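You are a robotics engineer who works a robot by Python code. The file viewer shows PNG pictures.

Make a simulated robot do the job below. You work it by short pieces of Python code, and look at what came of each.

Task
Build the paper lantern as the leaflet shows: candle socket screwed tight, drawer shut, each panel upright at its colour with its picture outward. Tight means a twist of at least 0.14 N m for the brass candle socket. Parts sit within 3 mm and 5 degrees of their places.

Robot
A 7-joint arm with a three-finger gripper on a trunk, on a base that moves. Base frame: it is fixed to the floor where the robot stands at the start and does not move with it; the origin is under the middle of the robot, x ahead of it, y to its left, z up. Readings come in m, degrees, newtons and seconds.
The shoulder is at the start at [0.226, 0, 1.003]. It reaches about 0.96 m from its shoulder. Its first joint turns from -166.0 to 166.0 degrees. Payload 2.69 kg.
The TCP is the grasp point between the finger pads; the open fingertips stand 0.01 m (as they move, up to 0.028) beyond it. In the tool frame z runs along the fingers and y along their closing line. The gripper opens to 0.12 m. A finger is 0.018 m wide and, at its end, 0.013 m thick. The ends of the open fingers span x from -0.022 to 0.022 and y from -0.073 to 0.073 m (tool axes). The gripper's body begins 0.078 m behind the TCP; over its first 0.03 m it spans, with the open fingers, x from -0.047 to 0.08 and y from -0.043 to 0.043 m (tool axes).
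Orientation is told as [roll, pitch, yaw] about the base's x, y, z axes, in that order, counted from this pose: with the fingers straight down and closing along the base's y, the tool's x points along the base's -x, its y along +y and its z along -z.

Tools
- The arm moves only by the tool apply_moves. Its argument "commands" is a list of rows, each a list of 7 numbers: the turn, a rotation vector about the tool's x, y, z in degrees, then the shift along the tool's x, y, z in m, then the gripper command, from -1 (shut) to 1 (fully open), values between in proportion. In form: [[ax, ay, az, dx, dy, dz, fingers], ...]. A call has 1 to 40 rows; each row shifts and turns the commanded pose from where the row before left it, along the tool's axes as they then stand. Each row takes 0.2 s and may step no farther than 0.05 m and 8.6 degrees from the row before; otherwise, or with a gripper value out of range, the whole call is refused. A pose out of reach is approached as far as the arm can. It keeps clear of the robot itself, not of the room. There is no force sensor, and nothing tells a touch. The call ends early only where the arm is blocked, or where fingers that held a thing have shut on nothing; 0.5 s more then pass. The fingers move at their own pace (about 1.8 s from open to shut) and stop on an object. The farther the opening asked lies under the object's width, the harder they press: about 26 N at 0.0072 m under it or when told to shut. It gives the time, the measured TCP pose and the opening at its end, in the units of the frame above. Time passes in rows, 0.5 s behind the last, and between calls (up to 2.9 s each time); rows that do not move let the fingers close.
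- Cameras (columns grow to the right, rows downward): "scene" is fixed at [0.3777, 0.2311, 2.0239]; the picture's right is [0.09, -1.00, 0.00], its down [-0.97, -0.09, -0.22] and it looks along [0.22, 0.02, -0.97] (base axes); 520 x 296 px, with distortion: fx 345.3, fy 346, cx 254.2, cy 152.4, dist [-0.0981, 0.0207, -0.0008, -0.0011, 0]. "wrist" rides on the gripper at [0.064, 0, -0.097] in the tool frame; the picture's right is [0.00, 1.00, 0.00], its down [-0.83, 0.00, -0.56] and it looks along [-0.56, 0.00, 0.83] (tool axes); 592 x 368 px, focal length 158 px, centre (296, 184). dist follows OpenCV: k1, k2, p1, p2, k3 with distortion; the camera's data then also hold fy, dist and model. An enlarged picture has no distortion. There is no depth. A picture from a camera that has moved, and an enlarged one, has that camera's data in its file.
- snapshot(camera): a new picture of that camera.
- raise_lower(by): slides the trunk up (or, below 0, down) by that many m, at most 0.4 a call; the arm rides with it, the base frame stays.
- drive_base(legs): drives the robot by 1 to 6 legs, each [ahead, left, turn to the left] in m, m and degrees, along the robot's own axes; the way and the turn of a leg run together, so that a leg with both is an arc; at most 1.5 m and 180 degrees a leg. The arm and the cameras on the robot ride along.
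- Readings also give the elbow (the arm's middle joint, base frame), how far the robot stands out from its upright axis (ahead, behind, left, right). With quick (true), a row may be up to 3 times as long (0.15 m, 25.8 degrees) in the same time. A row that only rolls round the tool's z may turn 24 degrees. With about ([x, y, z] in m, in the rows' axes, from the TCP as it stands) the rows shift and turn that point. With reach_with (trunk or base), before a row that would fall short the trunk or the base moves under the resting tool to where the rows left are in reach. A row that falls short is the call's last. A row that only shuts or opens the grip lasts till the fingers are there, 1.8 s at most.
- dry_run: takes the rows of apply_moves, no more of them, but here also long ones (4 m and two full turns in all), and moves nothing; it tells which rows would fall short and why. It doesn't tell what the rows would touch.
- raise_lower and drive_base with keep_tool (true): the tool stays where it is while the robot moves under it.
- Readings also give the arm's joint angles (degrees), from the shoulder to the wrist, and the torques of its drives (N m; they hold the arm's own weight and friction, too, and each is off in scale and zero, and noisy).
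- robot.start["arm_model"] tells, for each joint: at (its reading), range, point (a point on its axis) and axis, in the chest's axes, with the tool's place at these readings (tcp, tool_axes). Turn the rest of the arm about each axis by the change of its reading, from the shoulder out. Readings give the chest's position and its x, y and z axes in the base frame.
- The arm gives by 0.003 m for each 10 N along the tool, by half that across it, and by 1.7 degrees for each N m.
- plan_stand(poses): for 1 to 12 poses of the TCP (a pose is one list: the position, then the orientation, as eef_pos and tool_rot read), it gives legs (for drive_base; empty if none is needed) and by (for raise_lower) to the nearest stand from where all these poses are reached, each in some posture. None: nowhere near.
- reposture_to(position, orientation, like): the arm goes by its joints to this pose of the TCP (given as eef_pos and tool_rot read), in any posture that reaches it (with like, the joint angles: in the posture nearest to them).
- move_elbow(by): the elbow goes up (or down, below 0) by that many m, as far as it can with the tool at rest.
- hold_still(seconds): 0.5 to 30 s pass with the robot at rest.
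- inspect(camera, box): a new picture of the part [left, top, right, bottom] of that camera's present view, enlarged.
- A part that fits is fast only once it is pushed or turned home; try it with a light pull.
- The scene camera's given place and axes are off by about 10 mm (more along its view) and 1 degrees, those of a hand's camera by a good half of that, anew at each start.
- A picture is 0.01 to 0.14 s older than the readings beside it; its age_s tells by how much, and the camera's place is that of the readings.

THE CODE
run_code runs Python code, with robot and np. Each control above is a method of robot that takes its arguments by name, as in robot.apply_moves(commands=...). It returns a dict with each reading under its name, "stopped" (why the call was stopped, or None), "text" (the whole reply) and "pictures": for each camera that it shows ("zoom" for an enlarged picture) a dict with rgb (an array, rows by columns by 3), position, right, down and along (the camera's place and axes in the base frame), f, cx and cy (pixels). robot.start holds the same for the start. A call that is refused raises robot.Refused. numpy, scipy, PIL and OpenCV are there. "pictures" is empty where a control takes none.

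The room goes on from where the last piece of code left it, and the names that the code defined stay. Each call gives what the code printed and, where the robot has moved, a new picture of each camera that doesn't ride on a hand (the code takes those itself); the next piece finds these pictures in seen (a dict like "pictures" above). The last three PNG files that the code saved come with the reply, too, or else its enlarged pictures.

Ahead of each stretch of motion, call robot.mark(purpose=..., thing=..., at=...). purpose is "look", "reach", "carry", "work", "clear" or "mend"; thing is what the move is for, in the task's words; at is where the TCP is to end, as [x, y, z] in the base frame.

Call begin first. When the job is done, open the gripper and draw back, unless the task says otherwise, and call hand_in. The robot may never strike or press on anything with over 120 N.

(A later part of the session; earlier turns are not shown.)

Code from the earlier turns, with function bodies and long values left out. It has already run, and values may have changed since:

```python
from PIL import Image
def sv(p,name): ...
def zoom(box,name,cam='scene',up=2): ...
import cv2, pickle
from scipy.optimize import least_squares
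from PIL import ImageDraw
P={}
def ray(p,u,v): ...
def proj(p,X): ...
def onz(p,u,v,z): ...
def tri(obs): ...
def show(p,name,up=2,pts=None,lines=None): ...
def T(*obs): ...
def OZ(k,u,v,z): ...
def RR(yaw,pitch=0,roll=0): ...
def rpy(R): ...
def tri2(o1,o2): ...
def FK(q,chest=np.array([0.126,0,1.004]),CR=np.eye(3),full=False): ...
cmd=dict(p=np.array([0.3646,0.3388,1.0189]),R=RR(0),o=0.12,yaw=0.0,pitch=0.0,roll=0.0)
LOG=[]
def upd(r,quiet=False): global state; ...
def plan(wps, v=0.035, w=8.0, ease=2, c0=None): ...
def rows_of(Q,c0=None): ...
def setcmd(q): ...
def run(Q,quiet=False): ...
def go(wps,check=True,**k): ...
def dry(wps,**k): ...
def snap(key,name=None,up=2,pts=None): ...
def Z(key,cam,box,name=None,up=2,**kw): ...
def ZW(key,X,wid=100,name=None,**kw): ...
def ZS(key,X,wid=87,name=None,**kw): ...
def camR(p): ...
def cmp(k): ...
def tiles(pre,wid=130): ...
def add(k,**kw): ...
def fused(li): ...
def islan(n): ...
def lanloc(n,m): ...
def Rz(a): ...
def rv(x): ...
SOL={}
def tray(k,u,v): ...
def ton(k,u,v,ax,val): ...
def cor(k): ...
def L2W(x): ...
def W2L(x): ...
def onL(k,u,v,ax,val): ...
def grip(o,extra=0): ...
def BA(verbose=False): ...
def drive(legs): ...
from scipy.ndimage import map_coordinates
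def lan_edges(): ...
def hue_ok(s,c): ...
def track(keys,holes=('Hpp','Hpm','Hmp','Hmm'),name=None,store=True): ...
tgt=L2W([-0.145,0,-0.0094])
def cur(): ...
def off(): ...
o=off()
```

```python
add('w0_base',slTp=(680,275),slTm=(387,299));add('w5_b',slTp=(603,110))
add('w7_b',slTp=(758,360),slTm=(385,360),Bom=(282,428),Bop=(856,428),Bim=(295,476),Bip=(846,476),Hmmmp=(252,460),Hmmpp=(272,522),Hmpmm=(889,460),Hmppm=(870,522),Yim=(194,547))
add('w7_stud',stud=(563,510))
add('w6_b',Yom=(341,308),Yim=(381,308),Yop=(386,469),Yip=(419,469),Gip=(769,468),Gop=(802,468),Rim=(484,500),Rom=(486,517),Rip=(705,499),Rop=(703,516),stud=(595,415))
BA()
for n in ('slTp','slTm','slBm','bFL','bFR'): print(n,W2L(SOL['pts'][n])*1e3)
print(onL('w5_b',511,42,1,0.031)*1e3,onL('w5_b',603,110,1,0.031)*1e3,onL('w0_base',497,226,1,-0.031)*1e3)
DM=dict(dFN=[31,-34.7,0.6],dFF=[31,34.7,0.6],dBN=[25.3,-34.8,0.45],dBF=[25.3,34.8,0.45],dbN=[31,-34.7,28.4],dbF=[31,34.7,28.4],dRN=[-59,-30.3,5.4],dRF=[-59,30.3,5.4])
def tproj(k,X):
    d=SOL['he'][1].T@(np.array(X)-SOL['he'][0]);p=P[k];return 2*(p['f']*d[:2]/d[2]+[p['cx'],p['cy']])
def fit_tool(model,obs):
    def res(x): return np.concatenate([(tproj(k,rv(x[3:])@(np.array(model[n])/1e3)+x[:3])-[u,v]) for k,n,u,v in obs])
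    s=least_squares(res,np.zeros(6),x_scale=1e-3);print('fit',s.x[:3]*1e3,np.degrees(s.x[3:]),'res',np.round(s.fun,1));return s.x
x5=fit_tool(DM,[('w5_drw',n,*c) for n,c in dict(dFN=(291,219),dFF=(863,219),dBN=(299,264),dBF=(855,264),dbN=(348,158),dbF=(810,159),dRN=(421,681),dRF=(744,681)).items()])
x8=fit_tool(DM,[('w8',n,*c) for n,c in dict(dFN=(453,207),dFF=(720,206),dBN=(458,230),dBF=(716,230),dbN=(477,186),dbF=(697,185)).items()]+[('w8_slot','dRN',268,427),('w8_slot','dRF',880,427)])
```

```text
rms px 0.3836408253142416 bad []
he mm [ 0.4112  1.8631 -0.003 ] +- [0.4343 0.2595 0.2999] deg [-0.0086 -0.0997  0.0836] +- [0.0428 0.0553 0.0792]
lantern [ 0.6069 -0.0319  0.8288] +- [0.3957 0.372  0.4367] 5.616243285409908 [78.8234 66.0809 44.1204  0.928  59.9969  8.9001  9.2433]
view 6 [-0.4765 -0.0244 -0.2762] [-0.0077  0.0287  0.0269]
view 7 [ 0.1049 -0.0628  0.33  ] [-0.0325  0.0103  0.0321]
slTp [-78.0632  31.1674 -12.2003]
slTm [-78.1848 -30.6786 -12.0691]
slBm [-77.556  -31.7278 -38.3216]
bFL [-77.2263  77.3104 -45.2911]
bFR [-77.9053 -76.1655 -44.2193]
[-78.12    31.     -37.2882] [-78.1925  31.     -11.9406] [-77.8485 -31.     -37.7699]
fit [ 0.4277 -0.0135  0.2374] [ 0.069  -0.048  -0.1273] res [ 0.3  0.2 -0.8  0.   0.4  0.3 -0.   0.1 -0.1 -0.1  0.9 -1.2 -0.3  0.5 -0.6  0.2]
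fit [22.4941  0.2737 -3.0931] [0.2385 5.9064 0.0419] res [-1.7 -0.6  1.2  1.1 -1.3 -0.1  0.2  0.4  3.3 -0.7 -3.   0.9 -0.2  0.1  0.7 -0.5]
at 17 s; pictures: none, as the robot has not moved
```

```python
robot.mark(purpose='mend',thing='drawer',at=list(L2W([-0.024,0.036,0.03])))
o=np.array([-0.0006,-0.0018,0.001])
Rt=RR(5.6)@rv(x8[3:]).T;print(rpy(Rt))
tp=L2W([-0.045,0.036,0.0284+0.0012])-Rt@x8[:3];print(W2L(tp))
r=go([dict(p=L2W([-0.121,0,-0.007])+o),dict(p=L2W([-0.118,0.004,0.040])+o,pitch=-3),dict(p=tp+[0,0,0.009]+o,pitch=rpy(Rt)[1]+0.25,roll=rpy(Rt)[0])],v=0.025)
snap('w9','a.png');ZW('w9_d',(296,150),330,'b.png');track(['w9_d'],name='c.png')
```

```text
[ 0.2372 -5.9065  5.6297]
[-0.0223  0.0357  0.0288]
t 19.3 stopped None pos [0.581, 0.0006, 0.8673] rot [0.1, -5.8, 5.8] open 0.0608
  err mm [ 0.3628  0.9213 -0.3836] cmd rpy [ 0.2372 -5.6565  5.95  ]
  q [75.8, 98.3, -79.0, 120.6, -80.9, 90.6, -139.7] tau [2.03, 13.11, 10.36, -1.31, -0.29, -0.21, -0.19] elbow [0.2841, -0.2357, 1.0625] chest [0.0647, 0.0988, 1.0024]
track n 134 med px 0.168541955452131 d mm [ 0.5968 -0.1269  0.0122] deg [0.0563 0.0213 0.0411] | TCP in L [-21.2648  34.5489  38.1053] rpy [ 0.1581 -5.79    5.8209]
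at 19 s; pictures: scene, a.png, b.png, c.png
```

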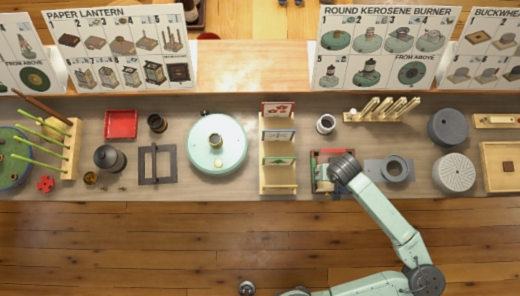

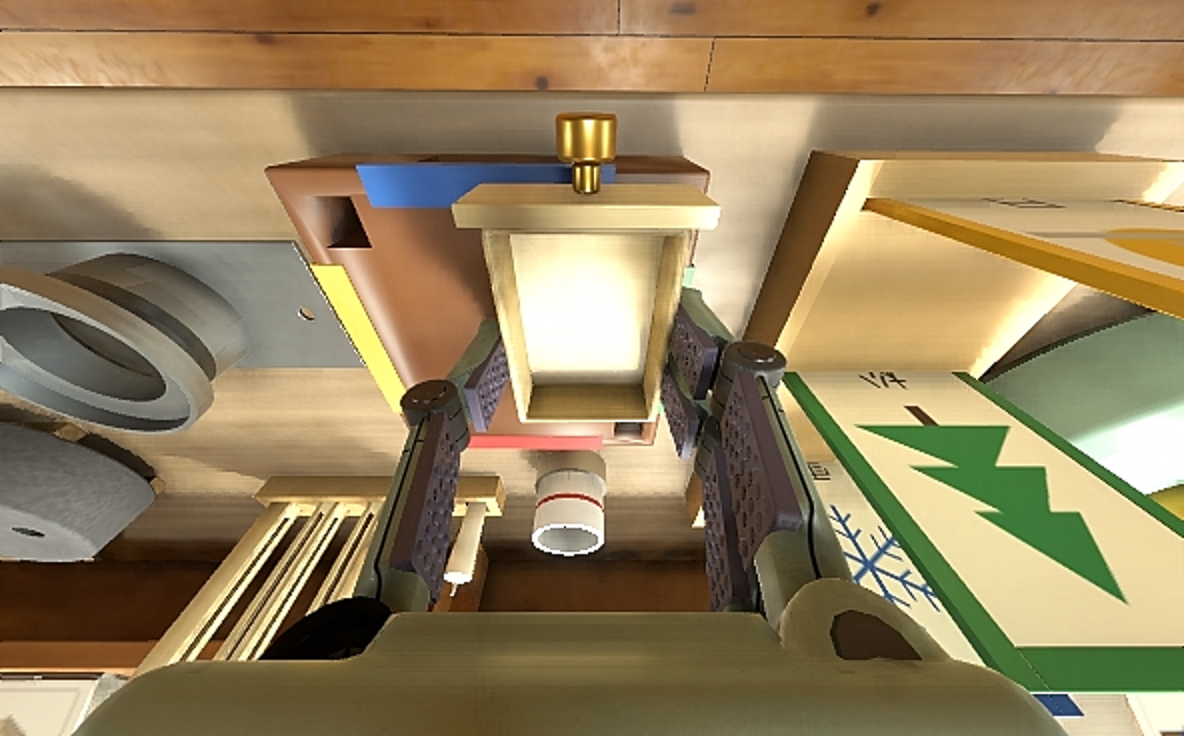

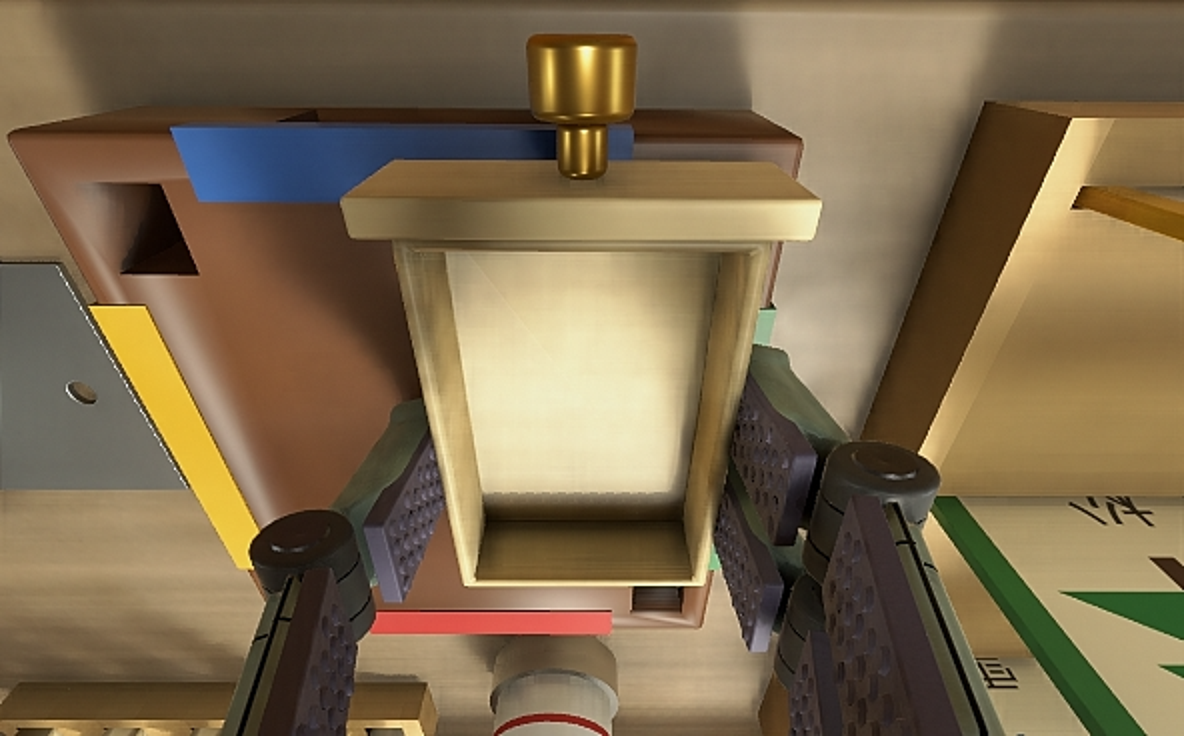

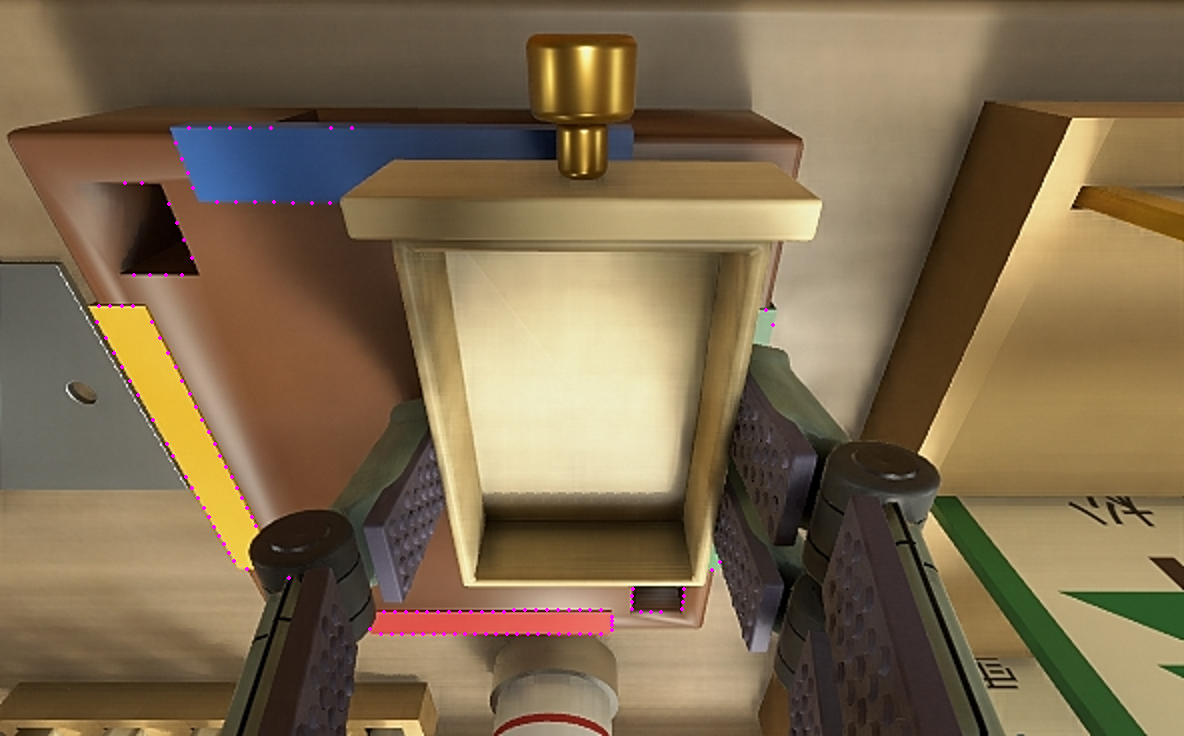

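```python
x9=fit_tool(DM,[('w9_d',n,*c) for n,c in dict(dFN=(340,199),dFF=(823,199),dBN=(349,238),dBF=(814,240),dbN=(393,160),dbF=(772,161),dRN=(464,586),dRF=(704,585)).items()])
o=off()
r=go([dict(p=L2W([-0.020,0.0357,0.0285])+o)],v=0.006,ease=1)
r=grip(0.070)
r=go([dict(p=L2W([-0.043,0.0357,0.030])+o,pitch=0.6,roll=0.1,yaw=5.8)],v=0.015,ease=1)
snap('w10');ZW('w10_d',(296,170),230,'a.png')
```

```text
fit [22.8842  0.2382 -2.7887] [0.5115 5.9273 0.1059] res [ 0.2 -1.8 -0.6 -0.3  0.8  1.3 -0.6  0.4 -1.6  0.1  1.3  0.5  0.2 -0.1  0.6  0. ]
t 20.2 stopped None pos [0.5834, 0.0012, 0.8563] rot [0.2, -5.8, 5.8] open 0.0608
  err mm [ 1.6167  0.2519 -1.7783] cmd rpy [ 0.2372 -5.6565  5.95  ]
  q [75.6, 97.6, -80.2, 120.7, -82.0, 89.9, -139.7] tau [1.71, 13.31, 10.51, -1.05, -0.27, -0.13, -0.2] elbow [0.287, -0.2369, 1.0559] chest [0.0648, 0.0988, 1.0024]
t 21.0 stopped None pos [0.5833, 0.001, 0.8563] rot [0.2, -5.8, 5.8] open 0.0698
  err mm [ 1.5167  0.0519 -1.7783] cmd rpy [ 0.2372 -5.6565  5.95  ]
  q [75.6, 97.6, -80.1, 120.7, -82.0, 89.9, -139.7] tau [1.51, 13.56, 10.2, -1.45, -0.16, -0.1, -0.18] elbow [0.287, -0.2369, 1.0559] chest [0.0647, 0.0988, 1.0024]
t 22.0 stopped None pos [0.56, -0.0008, 0.8591] rot [0.2, 0.3, 5.7] open 0.0698
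  err mm [ 1.1063  0.5028 -0.4783] cmd rpy [0.1 0.6 5.8]
  q [75.5, 98.8, -80.4, 120.3, -77.2, 93.9, -139.7] tau [1.02, 13.69, 10.43, -1.78, 0.03, 0.12, -0.16] elbow [0.2864, -0.2379, 1.0629] chest [0.0647, 0.0988, 1.0024]
at 22 s; pictures: scene, a.png
```

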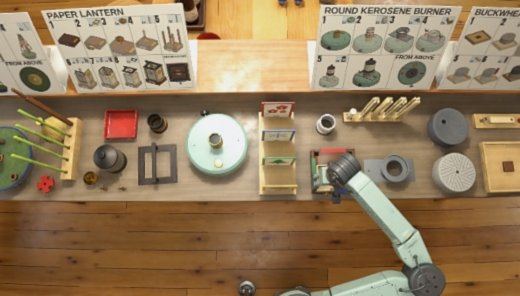

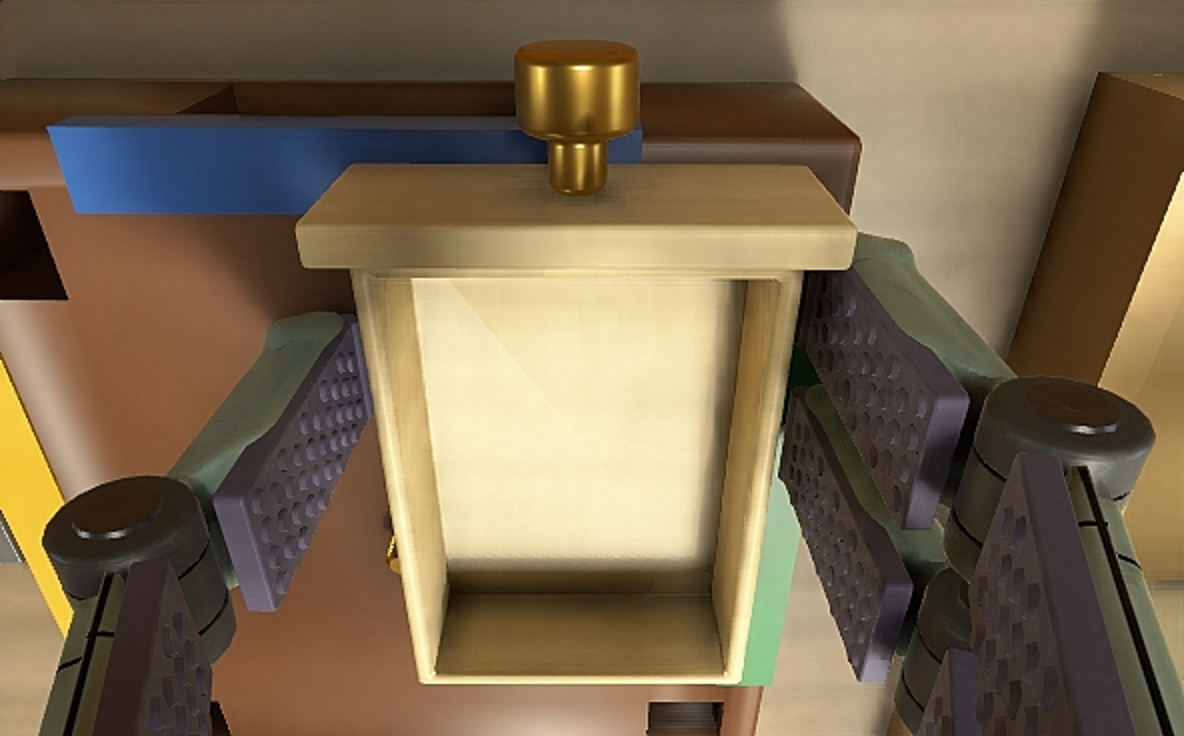

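```python
r=grip(0.051)
robot.mark(purpose='carry',thing='drawer',at=list(L2W([-0.104,0,-0.006])))
o=np.array([-0.0006,-0.0018,0.001])
r=go([dict(p=L2W([-0.052,0.0357,0.044])+o),dict(p=L2W([-0.138,0.006,0.042])+o,yaw=5.95,roll=-0.1,pitch=0.45),dict(p=L2W([-0.147,0,0.022])+o),dict(p=L2W([-0.143,0,-0.006])+o)],v=0.02)
snap('w11');ZW('w11_d',(296,170),230,'a.png');ZW('w11_b',(296,240),200);ZW('w11_s',(296,230),100,'b.png');track(['w11_b'])
```

```text
t 23.0 stopped None pos [0.56, -0.0007, 0.8596] rot [0.3, 0.3, 5.7] open 0.0609
  err mm [1.1063 0.6028 0.0217] cmd rpy [0.1 0.6 5.8]
  q [75.4, 98.8, -80.4, 120.2, -77.1, 94.0, -139.8] tau [1.7, 13.08, 9.88, -1.45, -0.17, 0.05, -0.17] elbow [0.2869, -0.2358, 1.0652] chest [0.0647, 0.0988, 1.0024]
t 25.7 stopped None pos [0.4663, -0.0471, 0.8231] rot [0.2, 0.3, 5.6] open 0.0604
  err mm [ 2.2785  0.6058 -0.7466] cmd rpy [-0.1   0.45  5.95]
  q [93.6, 93.6, -81.3, 135.0, -80.9, 93.8, -143.7] tau [1.86, 11.78, 8.85, -0.72, -0.11, -0.05, -0.21] elbow [0.1786, -0.2587, 1.0309] chest [0.0648, 0.0988, 1.0024]
track n 125 med px 0.17458434263213796 d mm [ 0.0464 -0.1147  0.1531] deg [0.0075 0.0921 0.0911] | TCP in L [-141.8328   -1.3546   -5.4131] rpy [0.1709 0.4441 5.7899]
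at 26 s; pictures: scene, a.png, b.png
```

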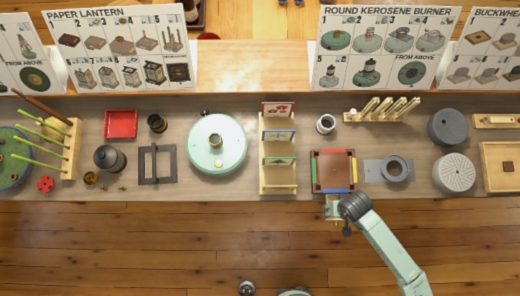

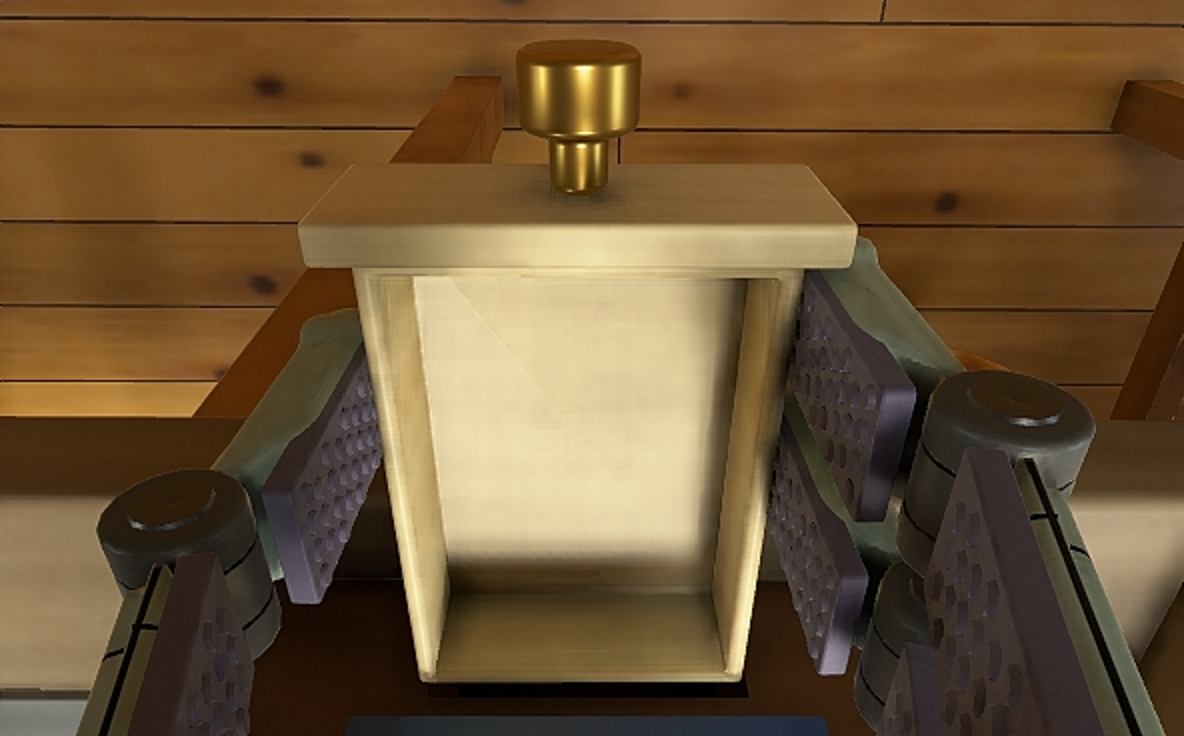

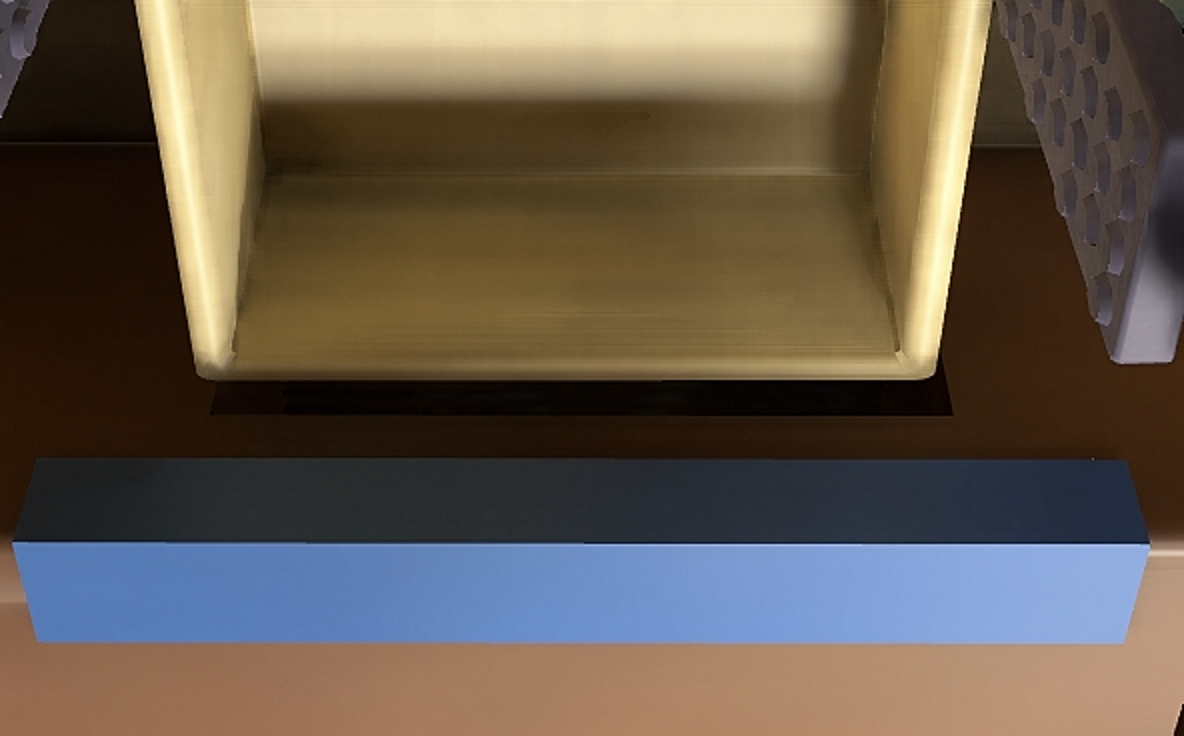

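```python
x11=fit_tool(DM,[('w11_d',n,*c) for n,c in dict(dFN=(297,224),dFF=(859,225),dBN=(305,267),dBF=(851,268),dbN=(351,164),dbF=(806,166),dRN=(421,681),dRF=(741,681)).items()])
def drw(x):
    p,R=cur()
    for X in ([-59,-30.3,5.4],[-59,30.3,5.4],[-59,-30.3,28.6],[-59,30.3,28.6],[25,0,5.4],[25,0,28.4]): print(X,W2L(p+R@(rv(x[3:])@np.array(X)/1e3+x[:3]))*1e3)
drw(x11)
for c in [(210,414),(953,416)]: print(onL('w11_s',*c,0,-0.0781)*1000)
for c in [(198,379),(935,378)]: print(onL('w11_s',*c,0,-0.0830)*1000)
for i,L in enumerate(LOG): print(i,(fused(i)[0]-L['cmd']['p'])*1e3,rpy(fused(i)[1])-rpy(L['cmd']['R']))
```

```text
fit [-0.7074  0.0408  1.5424] [ 0.4466 -0.3994  0.1271] res [ 0.6 -0.4 -1.  -0.3  0.1  1.  -0.1  0.7  0.3 -0.5  0.9 -1.4 -0.3  1.  -0.5 -0.1]
[-59, -30.3, 5.4] [-82.1168 -31.5845 -12.2606]
[-59, 30.3, 5.4] [-82.1666  29.0148 -12.5529]
[-59, -30.3, 28.6] [-82.1348 -31.6964 -35.4603]
[-59, 30.3, 28.6] [-82.1846  28.9029 -35.7526]
[25, 0, 5.4] [-166.1417   -1.3536  -12.3413]
[25, 0, 28.4] [-166.1595   -1.4645  -35.341 ]
[-78.1    -31.0031 -12.0978]
[-78.1     30.9781 -11.9694]
[-83.     -31.3815 -11.6236]
[-83.      28.9293 -11.8108]
0 [ 0.0426  0.1958 -0.3036] [-0.0157  0.0784  0.0341]
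1 [ 0.8097  0.7919 -1.0222] [-0.0955  0.2799 -0.0759]
2 [ 0.6689 -0.9743 -1.8271] [-0.2091  0.2971  0.0207]
3 [ 1.1918 -1.0479 -0.8168] [0.0266 0.2311 0.2928]
4 [ 0.5896 -1.4068 -0.8947] [ 0.0221  0.3218 -0.2048]
5 [ 0.7156  0.0085 -1.3138] [ 0.0196 -0.2192 -0.2099]
6 [ 1.9849  0.2686 -0.6033] [ 0.0224 -0.2102 -0.277 ]
7 [ 0.8946  2.1649 -1.1916] [ 0.0073 -0.3057 -0.5368]
8 [-5.2132  1.1486  0.6755] [ 0.1022  1.2445 -0.1358]
9 [ 1.1572  0.8391 -0.7439] [-0.1376 -0.149  -0.1643]
10 [ 1.6599 -0.0055 -1.5587] [-0.0218 -0.1306 -0.1707]
11 [ 1.693  -0.0259 -1.2289] [-0.0144 -0.1796 -0.1648]
12 [ 1.087   0.0419 -0.1249] [ 0.0471 -0.27   -0.0938]
13 [ 1.1087  0.2673 -0.2402] [ 0.1422 -0.2129 -0.0585]
14 [ 1.8478  0.6808 -0.5662] [ 0.2542 -0.0967 -0.2513]
at 26 s; pictures: none, as the robot has not moved
```

```python
def dL(d): return Rz(SOL['m'][3])@np.array(d,float)/1e3
r=go([dict(p=cmd['p']+dL([3.2,1.2,-0.9]),roll=0.1)],v=0.005,ease=0)
snap('w12');ZW('w12_b',(296,240),200);ZW('w12_s',(296,230),100,'b.png');track(['w12_b']);drw(x11)
```

```text
t 26.3 stopped None pos [0.4679, -0.0455, 0.8212] rot [0.3, 0.3, 5.7] open 0.0604
  err mm [ 0.8113  0.6984 -1.7466] cmd rpy [0.1  0.45 5.95]
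  q [93.0, 93.6, -81.6, 134.7, -81.1, 93.7, -143.5] tau [1.7, 11.61, 9.01, -0.85, -0.14, -0.05, -0.19] elbow [0.1825, -0.2621, 1.0317] chest [0.0648, 0.0988, 1.0024]
track n 121 med px 0.14528998271248636 d mm [0.0371 0.0026 0.1963] deg [-0.0237  0.0892  0.1154] | TCP in L [-139.3426   -0.295    -6.8901] rpy [0.1992 0.4892 5.8534]
[-59, -30.3, 5.4] [-79.5987 -30.4556 -13.7995]
[-59, 30.3, 5.4] [-79.7156  30.1437 -14.062 ]
[-59, -30.3, 28.6] [-79.6349 -30.5561 -36.9993]
[-59, 30.3, 28.6] [-79.7518  30.0432 -37.2617]
[25, 0, 5.4] [-163.6569   -0.3175  -13.7991]
[25, 0, 28.4] [-163.6928   -0.4171  -36.7988]
at 26 s; pictures: scene, b.png
```

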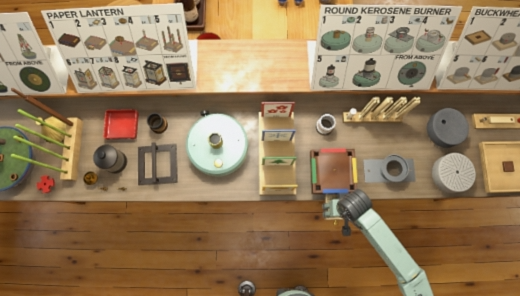

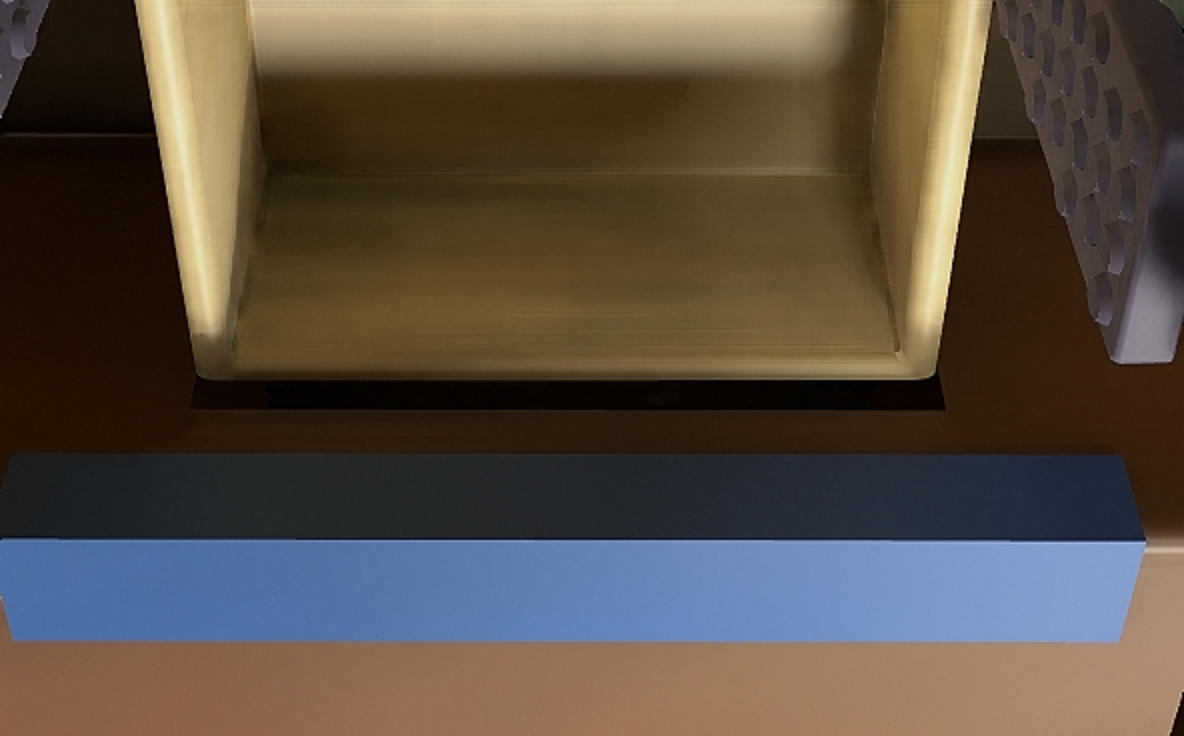

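```python
r=go([dict(p=cmd['p']+dL([0.8,0.1,0.9])),dict(p=cmd['p']+dL([5,0.1,1.0]))],v=0.002,ease=1)
snap('w13');ZW('w13_b',(296,240),200);ZW('w13_s',(296,230),100,'b.png');track(['w13_b']);drw(x11)
```

```text
t 27.2 stopped None pos [0.4698, -0.0458, 0.8239] rot [0.2, 0.8, 5.7] open 0.0604
  err mm [-2.2549 -0.1905 -0.0466] cmd rpy [0.1  0.45 5.95]
  q [92.5, 93.7, -81.5, 134.2, -80.8, 93.9, -143.4] tau [0.55, 12.21, 10.69, -2.26, -1.3, -1.57, -0.23] elbow [0.184, -0.2596, 1.0341] chest [0.0642, 0.0988, 1.0025]
track n 124 med px 0.18172524399423723 d mm [-0.0334 -0.269  -0.1182] deg [0.0005 0.0743 0.0511] | TCP in L [-137.7432   -0.2191   -5.2273] rpy [0.1884 0.7515 5.7417]
[-59, -30.3, 5.4] [-78.0904 -30.4974 -12.404 ]
[-59, 30.3, 5.4] [-78.0905  30.102  -12.6783]
[-59, -30.3, 28.6] [-78.233  -30.6024 -35.6033]
[-59, 30.3, 28.6] [-78.2331  29.997  -35.8777]
[25, 0, 5.4] [-162.0889   -0.1955  -12.025 ]
[25, 0, 28.4] [-162.2302   -0.2996  -35.0243]
at 27 s; pictures: scene, b.png
```

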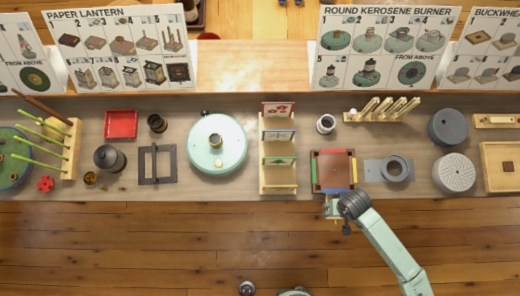

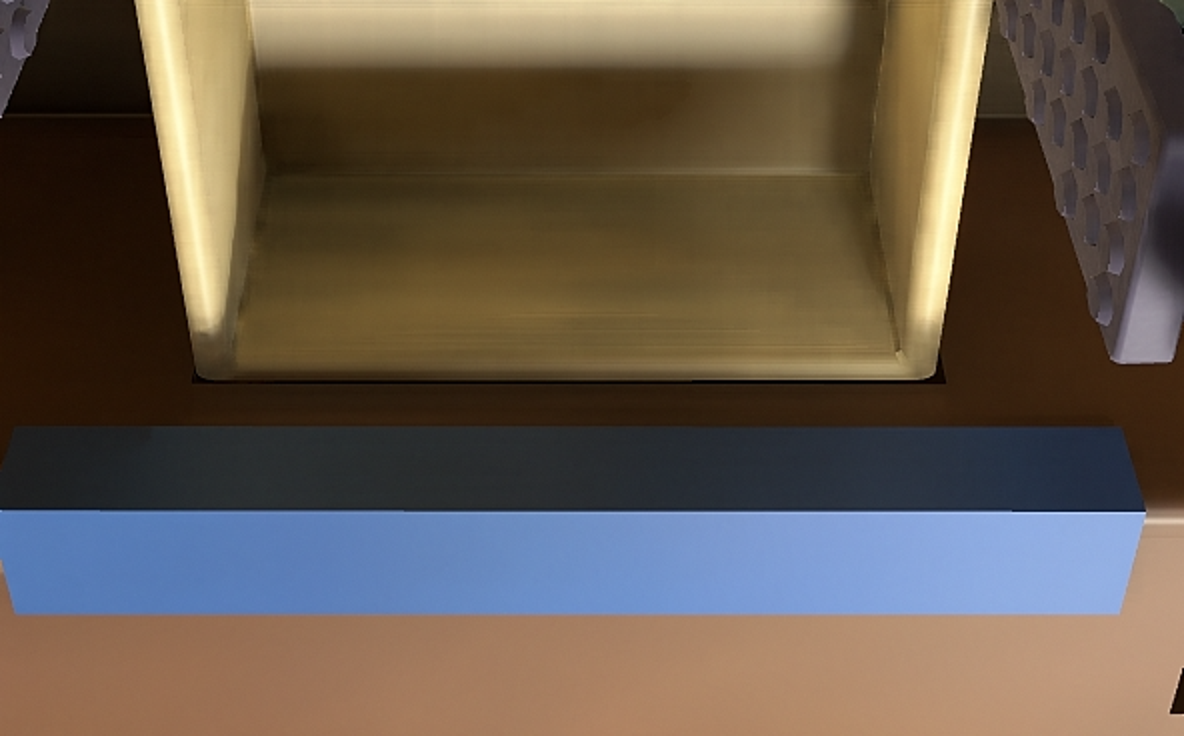

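```python
r=go([dict(p=cmd['p']+dL([-1.2,0.15,-0.6])),dict(p=cmd['p']+dL([-1.2,0.3,-1.3]))],v=0.001,ease=0)
snap('w14');ZW('w14_b',(296,240),200);ZW('w14_s',(296,230),100,'b.png');track(['w14_b']);drw(x11)
```

```text
t 27.9 stopped None pos [0.4698, -0.0458, 0.8235] rot [0.1, 0.5, 5.7] open 0.0604
  err mm [-1.0313 -0.3716  0.8534] cmd rpy [0.1  0.45 5.95]
  q [92.7, 93.7, -81.5, 134.4, -81.0, 93.8, -143.4] tau [0.44, 11.44, 9.74, -2.01, -0.97, -1.26, -0.23] elbow [0.1813, -0.2611, 1.0333] chest [0.0644, 0.0988, 1.0025]
track n 125 med px 0.16180801544797985 d mm [-0.5255 -0.1665 -0.0229] deg [-0.0013  0.0712  0.0549] | TCP in L [-137.7299   -0.2404   -5.7071] rpy [0.1308 0.4974 5.7486]
[-59, -30.3, 5.4] [-78.042  -30.5179 -12.5888]
[-59, 30.3, 5.4] [-78.0487  30.0812 -12.9235]
[-59, -30.3, 28.6] [-78.0816 -30.646  -35.7884]
[-59, 30.3, 28.6] [-78.0883  29.953  -36.1231]
[25, 0, 5.4] [-162.0452   -0.2269  -12.6127]
[25, 0, 28.4] [-162.0845   -0.3539  -35.6123]
at 28 s; pictures: scene, b.png
```

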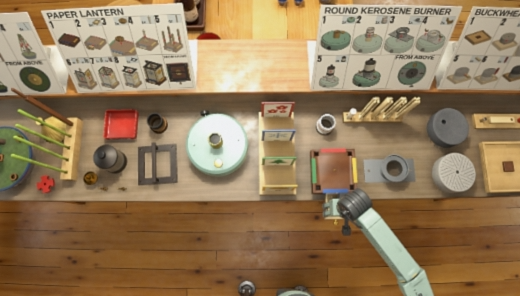

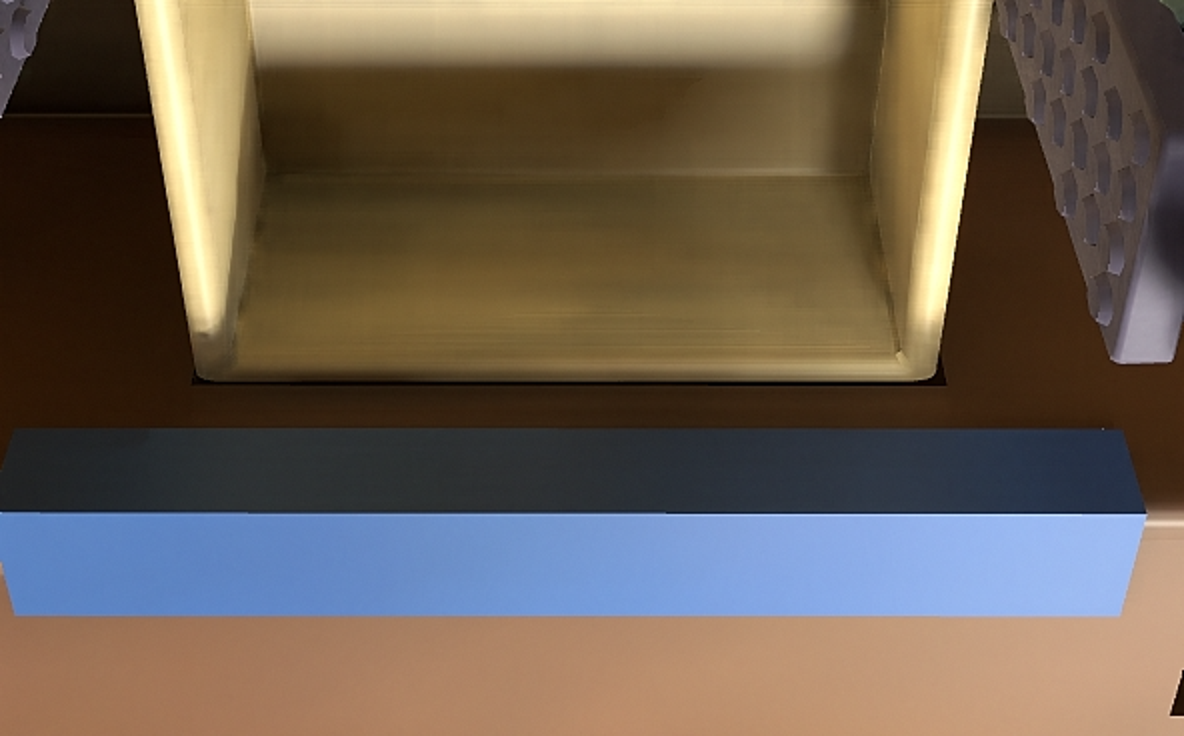

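```python
r=go([dict(p=cmd['p']+dL([-1.0,0.1,-0.5]),roll=0.2)],v=0.0007,ease=0)
snap('w15');ZW('w15_b',(296,240),200);ZW('w15_s',(296,230),100,'b.png');track(['w15_b']);drw(x11)
```

```text
t 28.7 stopped None pos [0.4705, -0.044, 0.8212] rot [0.1, 0.3, 5.8] open 0.0604
  err mm [ 0.6736  1.4268 -0.9466] cmd rpy [0.2  0.45 5.95]
  q [92.7, 93.5, -81.8, 134.4, -81.4, 93.5, -143.5] tau [1.15, 12.27, 8.56, -1.11, -0.07, 0.08, -0.15] elbow [0.1849, -0.2609, 1.0281] chest [0.0649, 0.0988, 1.0023]
track n 119 med px 0.1680566129319594 d mm [-0.0158 -0.8013  0.2127] deg [0.0142 0.0526 0.063 ] | TCP in L [-136.4937   -0.1086   -7.7807] rpy [0.1921 0.3573 5.8312]
[-59, -30.3, 5.4] [-76.7457 -30.293  -14.5491]
[-59, 30.3, 5.4] [-76.8386  30.3063 -14.8187]
[-59, -30.3, 28.6] [-76.7285 -30.3962 -37.7489]
[-59, 30.3, 28.6] [-76.8214  30.2031 -38.0185]
[25, 0, 5.4] [-160.7921   -0.1224  -14.7457]
[25, 0, 28.4] [-160.775    -0.2247  -37.7455]
at 29 s; pictures: scene, b.png
```

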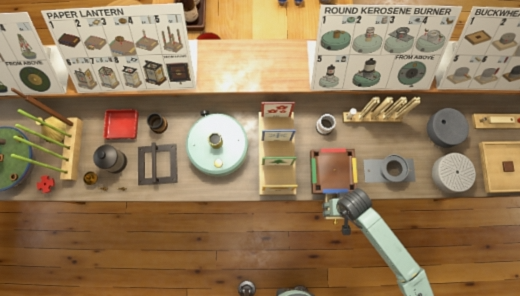

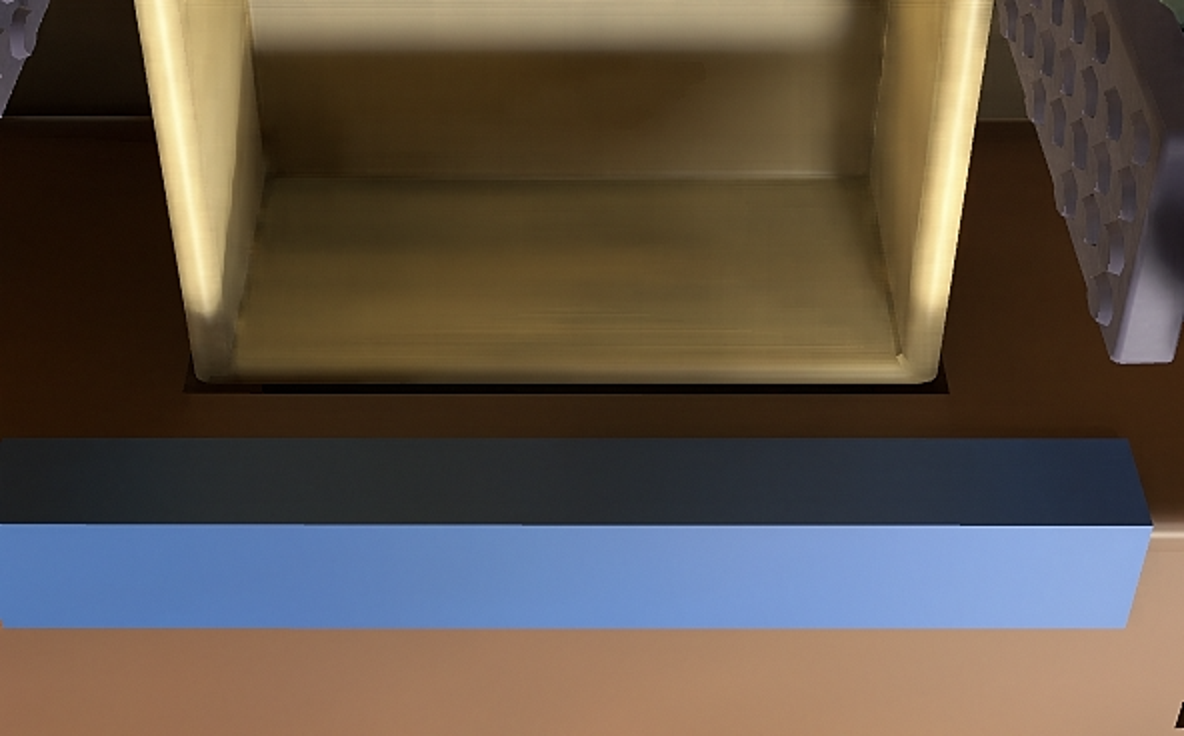

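```python
r=go([dict(p=cmd['p']+dL([8,0,0.5]))],v=0.004,ease=1)
if abs(r['joint torques'][5])<0.8:
    r=go([dict(p=cmd['p']+dL([24.5,0,0]))],v=0.008,ease=1)
snap('w16','a.png');ZW('w16_b',(296,200),260,'b.png');track(['w16_b']);drw(x11)
```

```text
t 29.8 stopped None pos [0.4788, -0.0448, 0.8214] rot [0.2, 0.5, 5.9] open 0.0604
  err mm [ 1.012  -0.1562 -1.2466] cmd rpy [0.2  0.45 5.95]
  q [91.2, 93.7, -82.0, 133.1, -81.4, 93.5, -143.4] tau [1.31, 11.73, 9.08, -0.84, -0.04, 0.03, -0.19] elbow [0.192, -0.2622, 1.0323] chest [0.0648, 0.0988, 1.0024]
t 31.2 stopped None pos [0.5029, -0.0425, 0.8233] rot [0.2, 0.5, 5.8] open 0.0604
  err mm [ 0.7297 -0.2539  0.6534] cmd rpy [0.2  0.45 5.95]
  q [87.3, 94.0, -82.6, 129.2, -81.9, 93.4, -143.3] tau [0.87, 12.06, 9.42, -0.94, -0.09, -0.16, -0.23] elbow [0.2162, -0.2558, 1.0335] chest [0.0648, 0.0988, 1.0024]
track n 59 med px 0.21192713611864733 d mm [-0.2948  0.4313  0.0934] deg [ 0.0133  0.0133 -0.0005] | TCP in L [-104.0599    0.9575   -6.6919] rpy [0.1358 0.3959 5.7449]
[-59, -30.3, 5.4] [-44.3618 -29.3232 -13.4706]
[-59, 30.3, 5.4] [-44.364   31.2759 -13.7998]
[-59, -30.3, 28.6] [-44.3603 -29.4493 -36.6702]
[-59, 30.3, 28.6] [-44.3625  31.1499 -36.9995]
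[25, 0, 5.4] [-128.3629    0.9733  -13.6405]
[25, 0, 28.4] [-128.3614    0.8483  -36.6402]
at 31 s; pictures: scene, a.png, b.png
```

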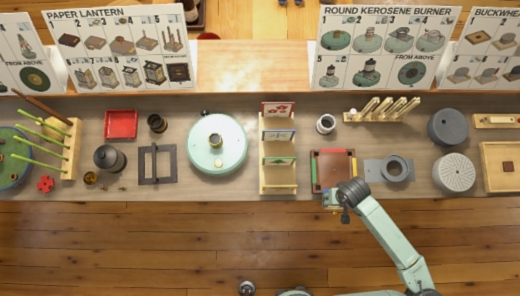

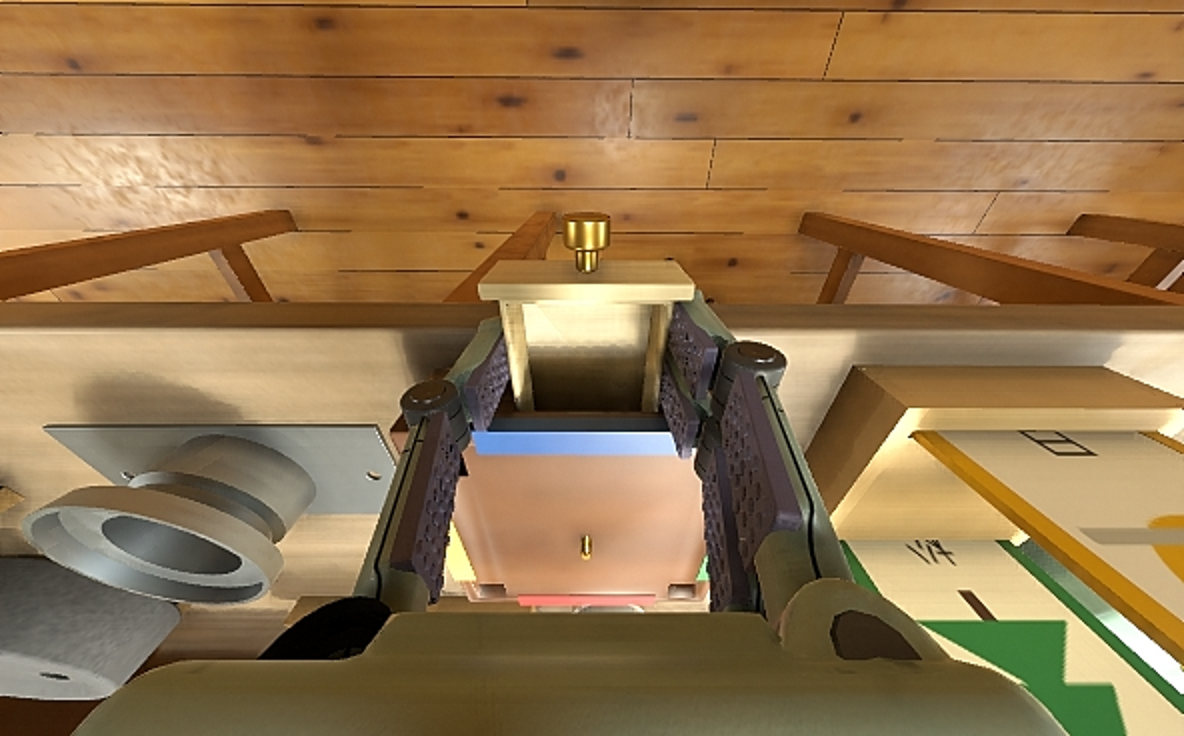

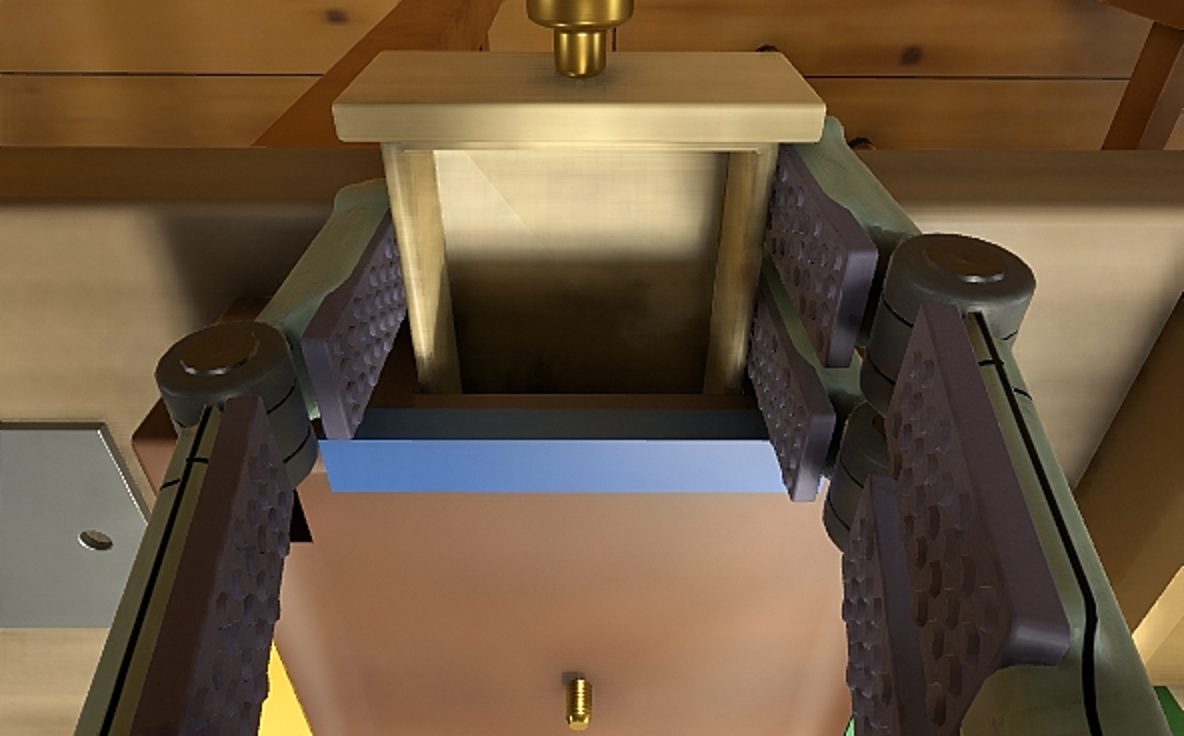

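```python
print('knob',ton('w5_drw',578,50,2,0.0065)*1e3,ton('w5_drw',578,31,2,0.0225)*1e3,ton('w5_drw',514,45,2,0.0145)*1e3,ton('w5_drw',642,45,2,0.0145)*1e3)
robot.mark(purpose='work',thing='drawer',at=list(L2W([-0.123,-0.012,-0.011])))
o=np.array([-0.001,-0.0005,0.0007])
r=grip(0.082)
r=go([dict(p=L2W([-0.166,0,-0.010])+o),dict(p=L2W([-0.181,-0.003,-0.011])+o,o=0.055),dict(p=L2W([-0.181,-0.012,-0.011])+o,o=0.014)],v=0.025,ease=1)
snap('w17','a.png');ZW('w17_b',(296,215),200,'b.png');track(['w17_b'])
```

```text
knob [49.3471  0.1025  6.5   ] [49.3116 -0.1239 22.5   ] [48.7362 -7.9274 14.5   ] [48.7736  7.8979 14.5   ]
t 32.0 stopped None pos [0.5031, -0.0424, 0.8233] rot [0.2, 0.5, 5.8] open 0.0816
  err mm [ 0.9297 -0.1539  0.6534] cmd rpy [0.2  0.45 5.95]
  q [87.3, 94.0, -82.7, 129.2, -81.9, 93.4, -143.3] tau [1.57, 12.65, 9.45, -0.62, -0.06, 0.03, -0.17] elbow [0.2162, -0.2558, 1.0335] chest [0.0647, 0.0988, 1.0024]
t 34.3 stopped None pos [0.4279, -0.0623, 0.8183] rot [0.4, 0.3, 5.7] open 0.014
  err mm [ 0.9217 -0.2329 -0.2466] cmd rpy [0.2  0.45 5.95]
  q [101.5, 92.4, -81.2, 139.7, -81.2, 93.9, -147.0] tau [1.81, 11.05, 8.65, -0.99, -0.09, 0.12, -0.19] elbow [0.1254, -0.2606, 1.0234] chest [0.0648, 0.0988, 1.0024]
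few 0
at 34 s; pictures: scene, a.png, b.png
```

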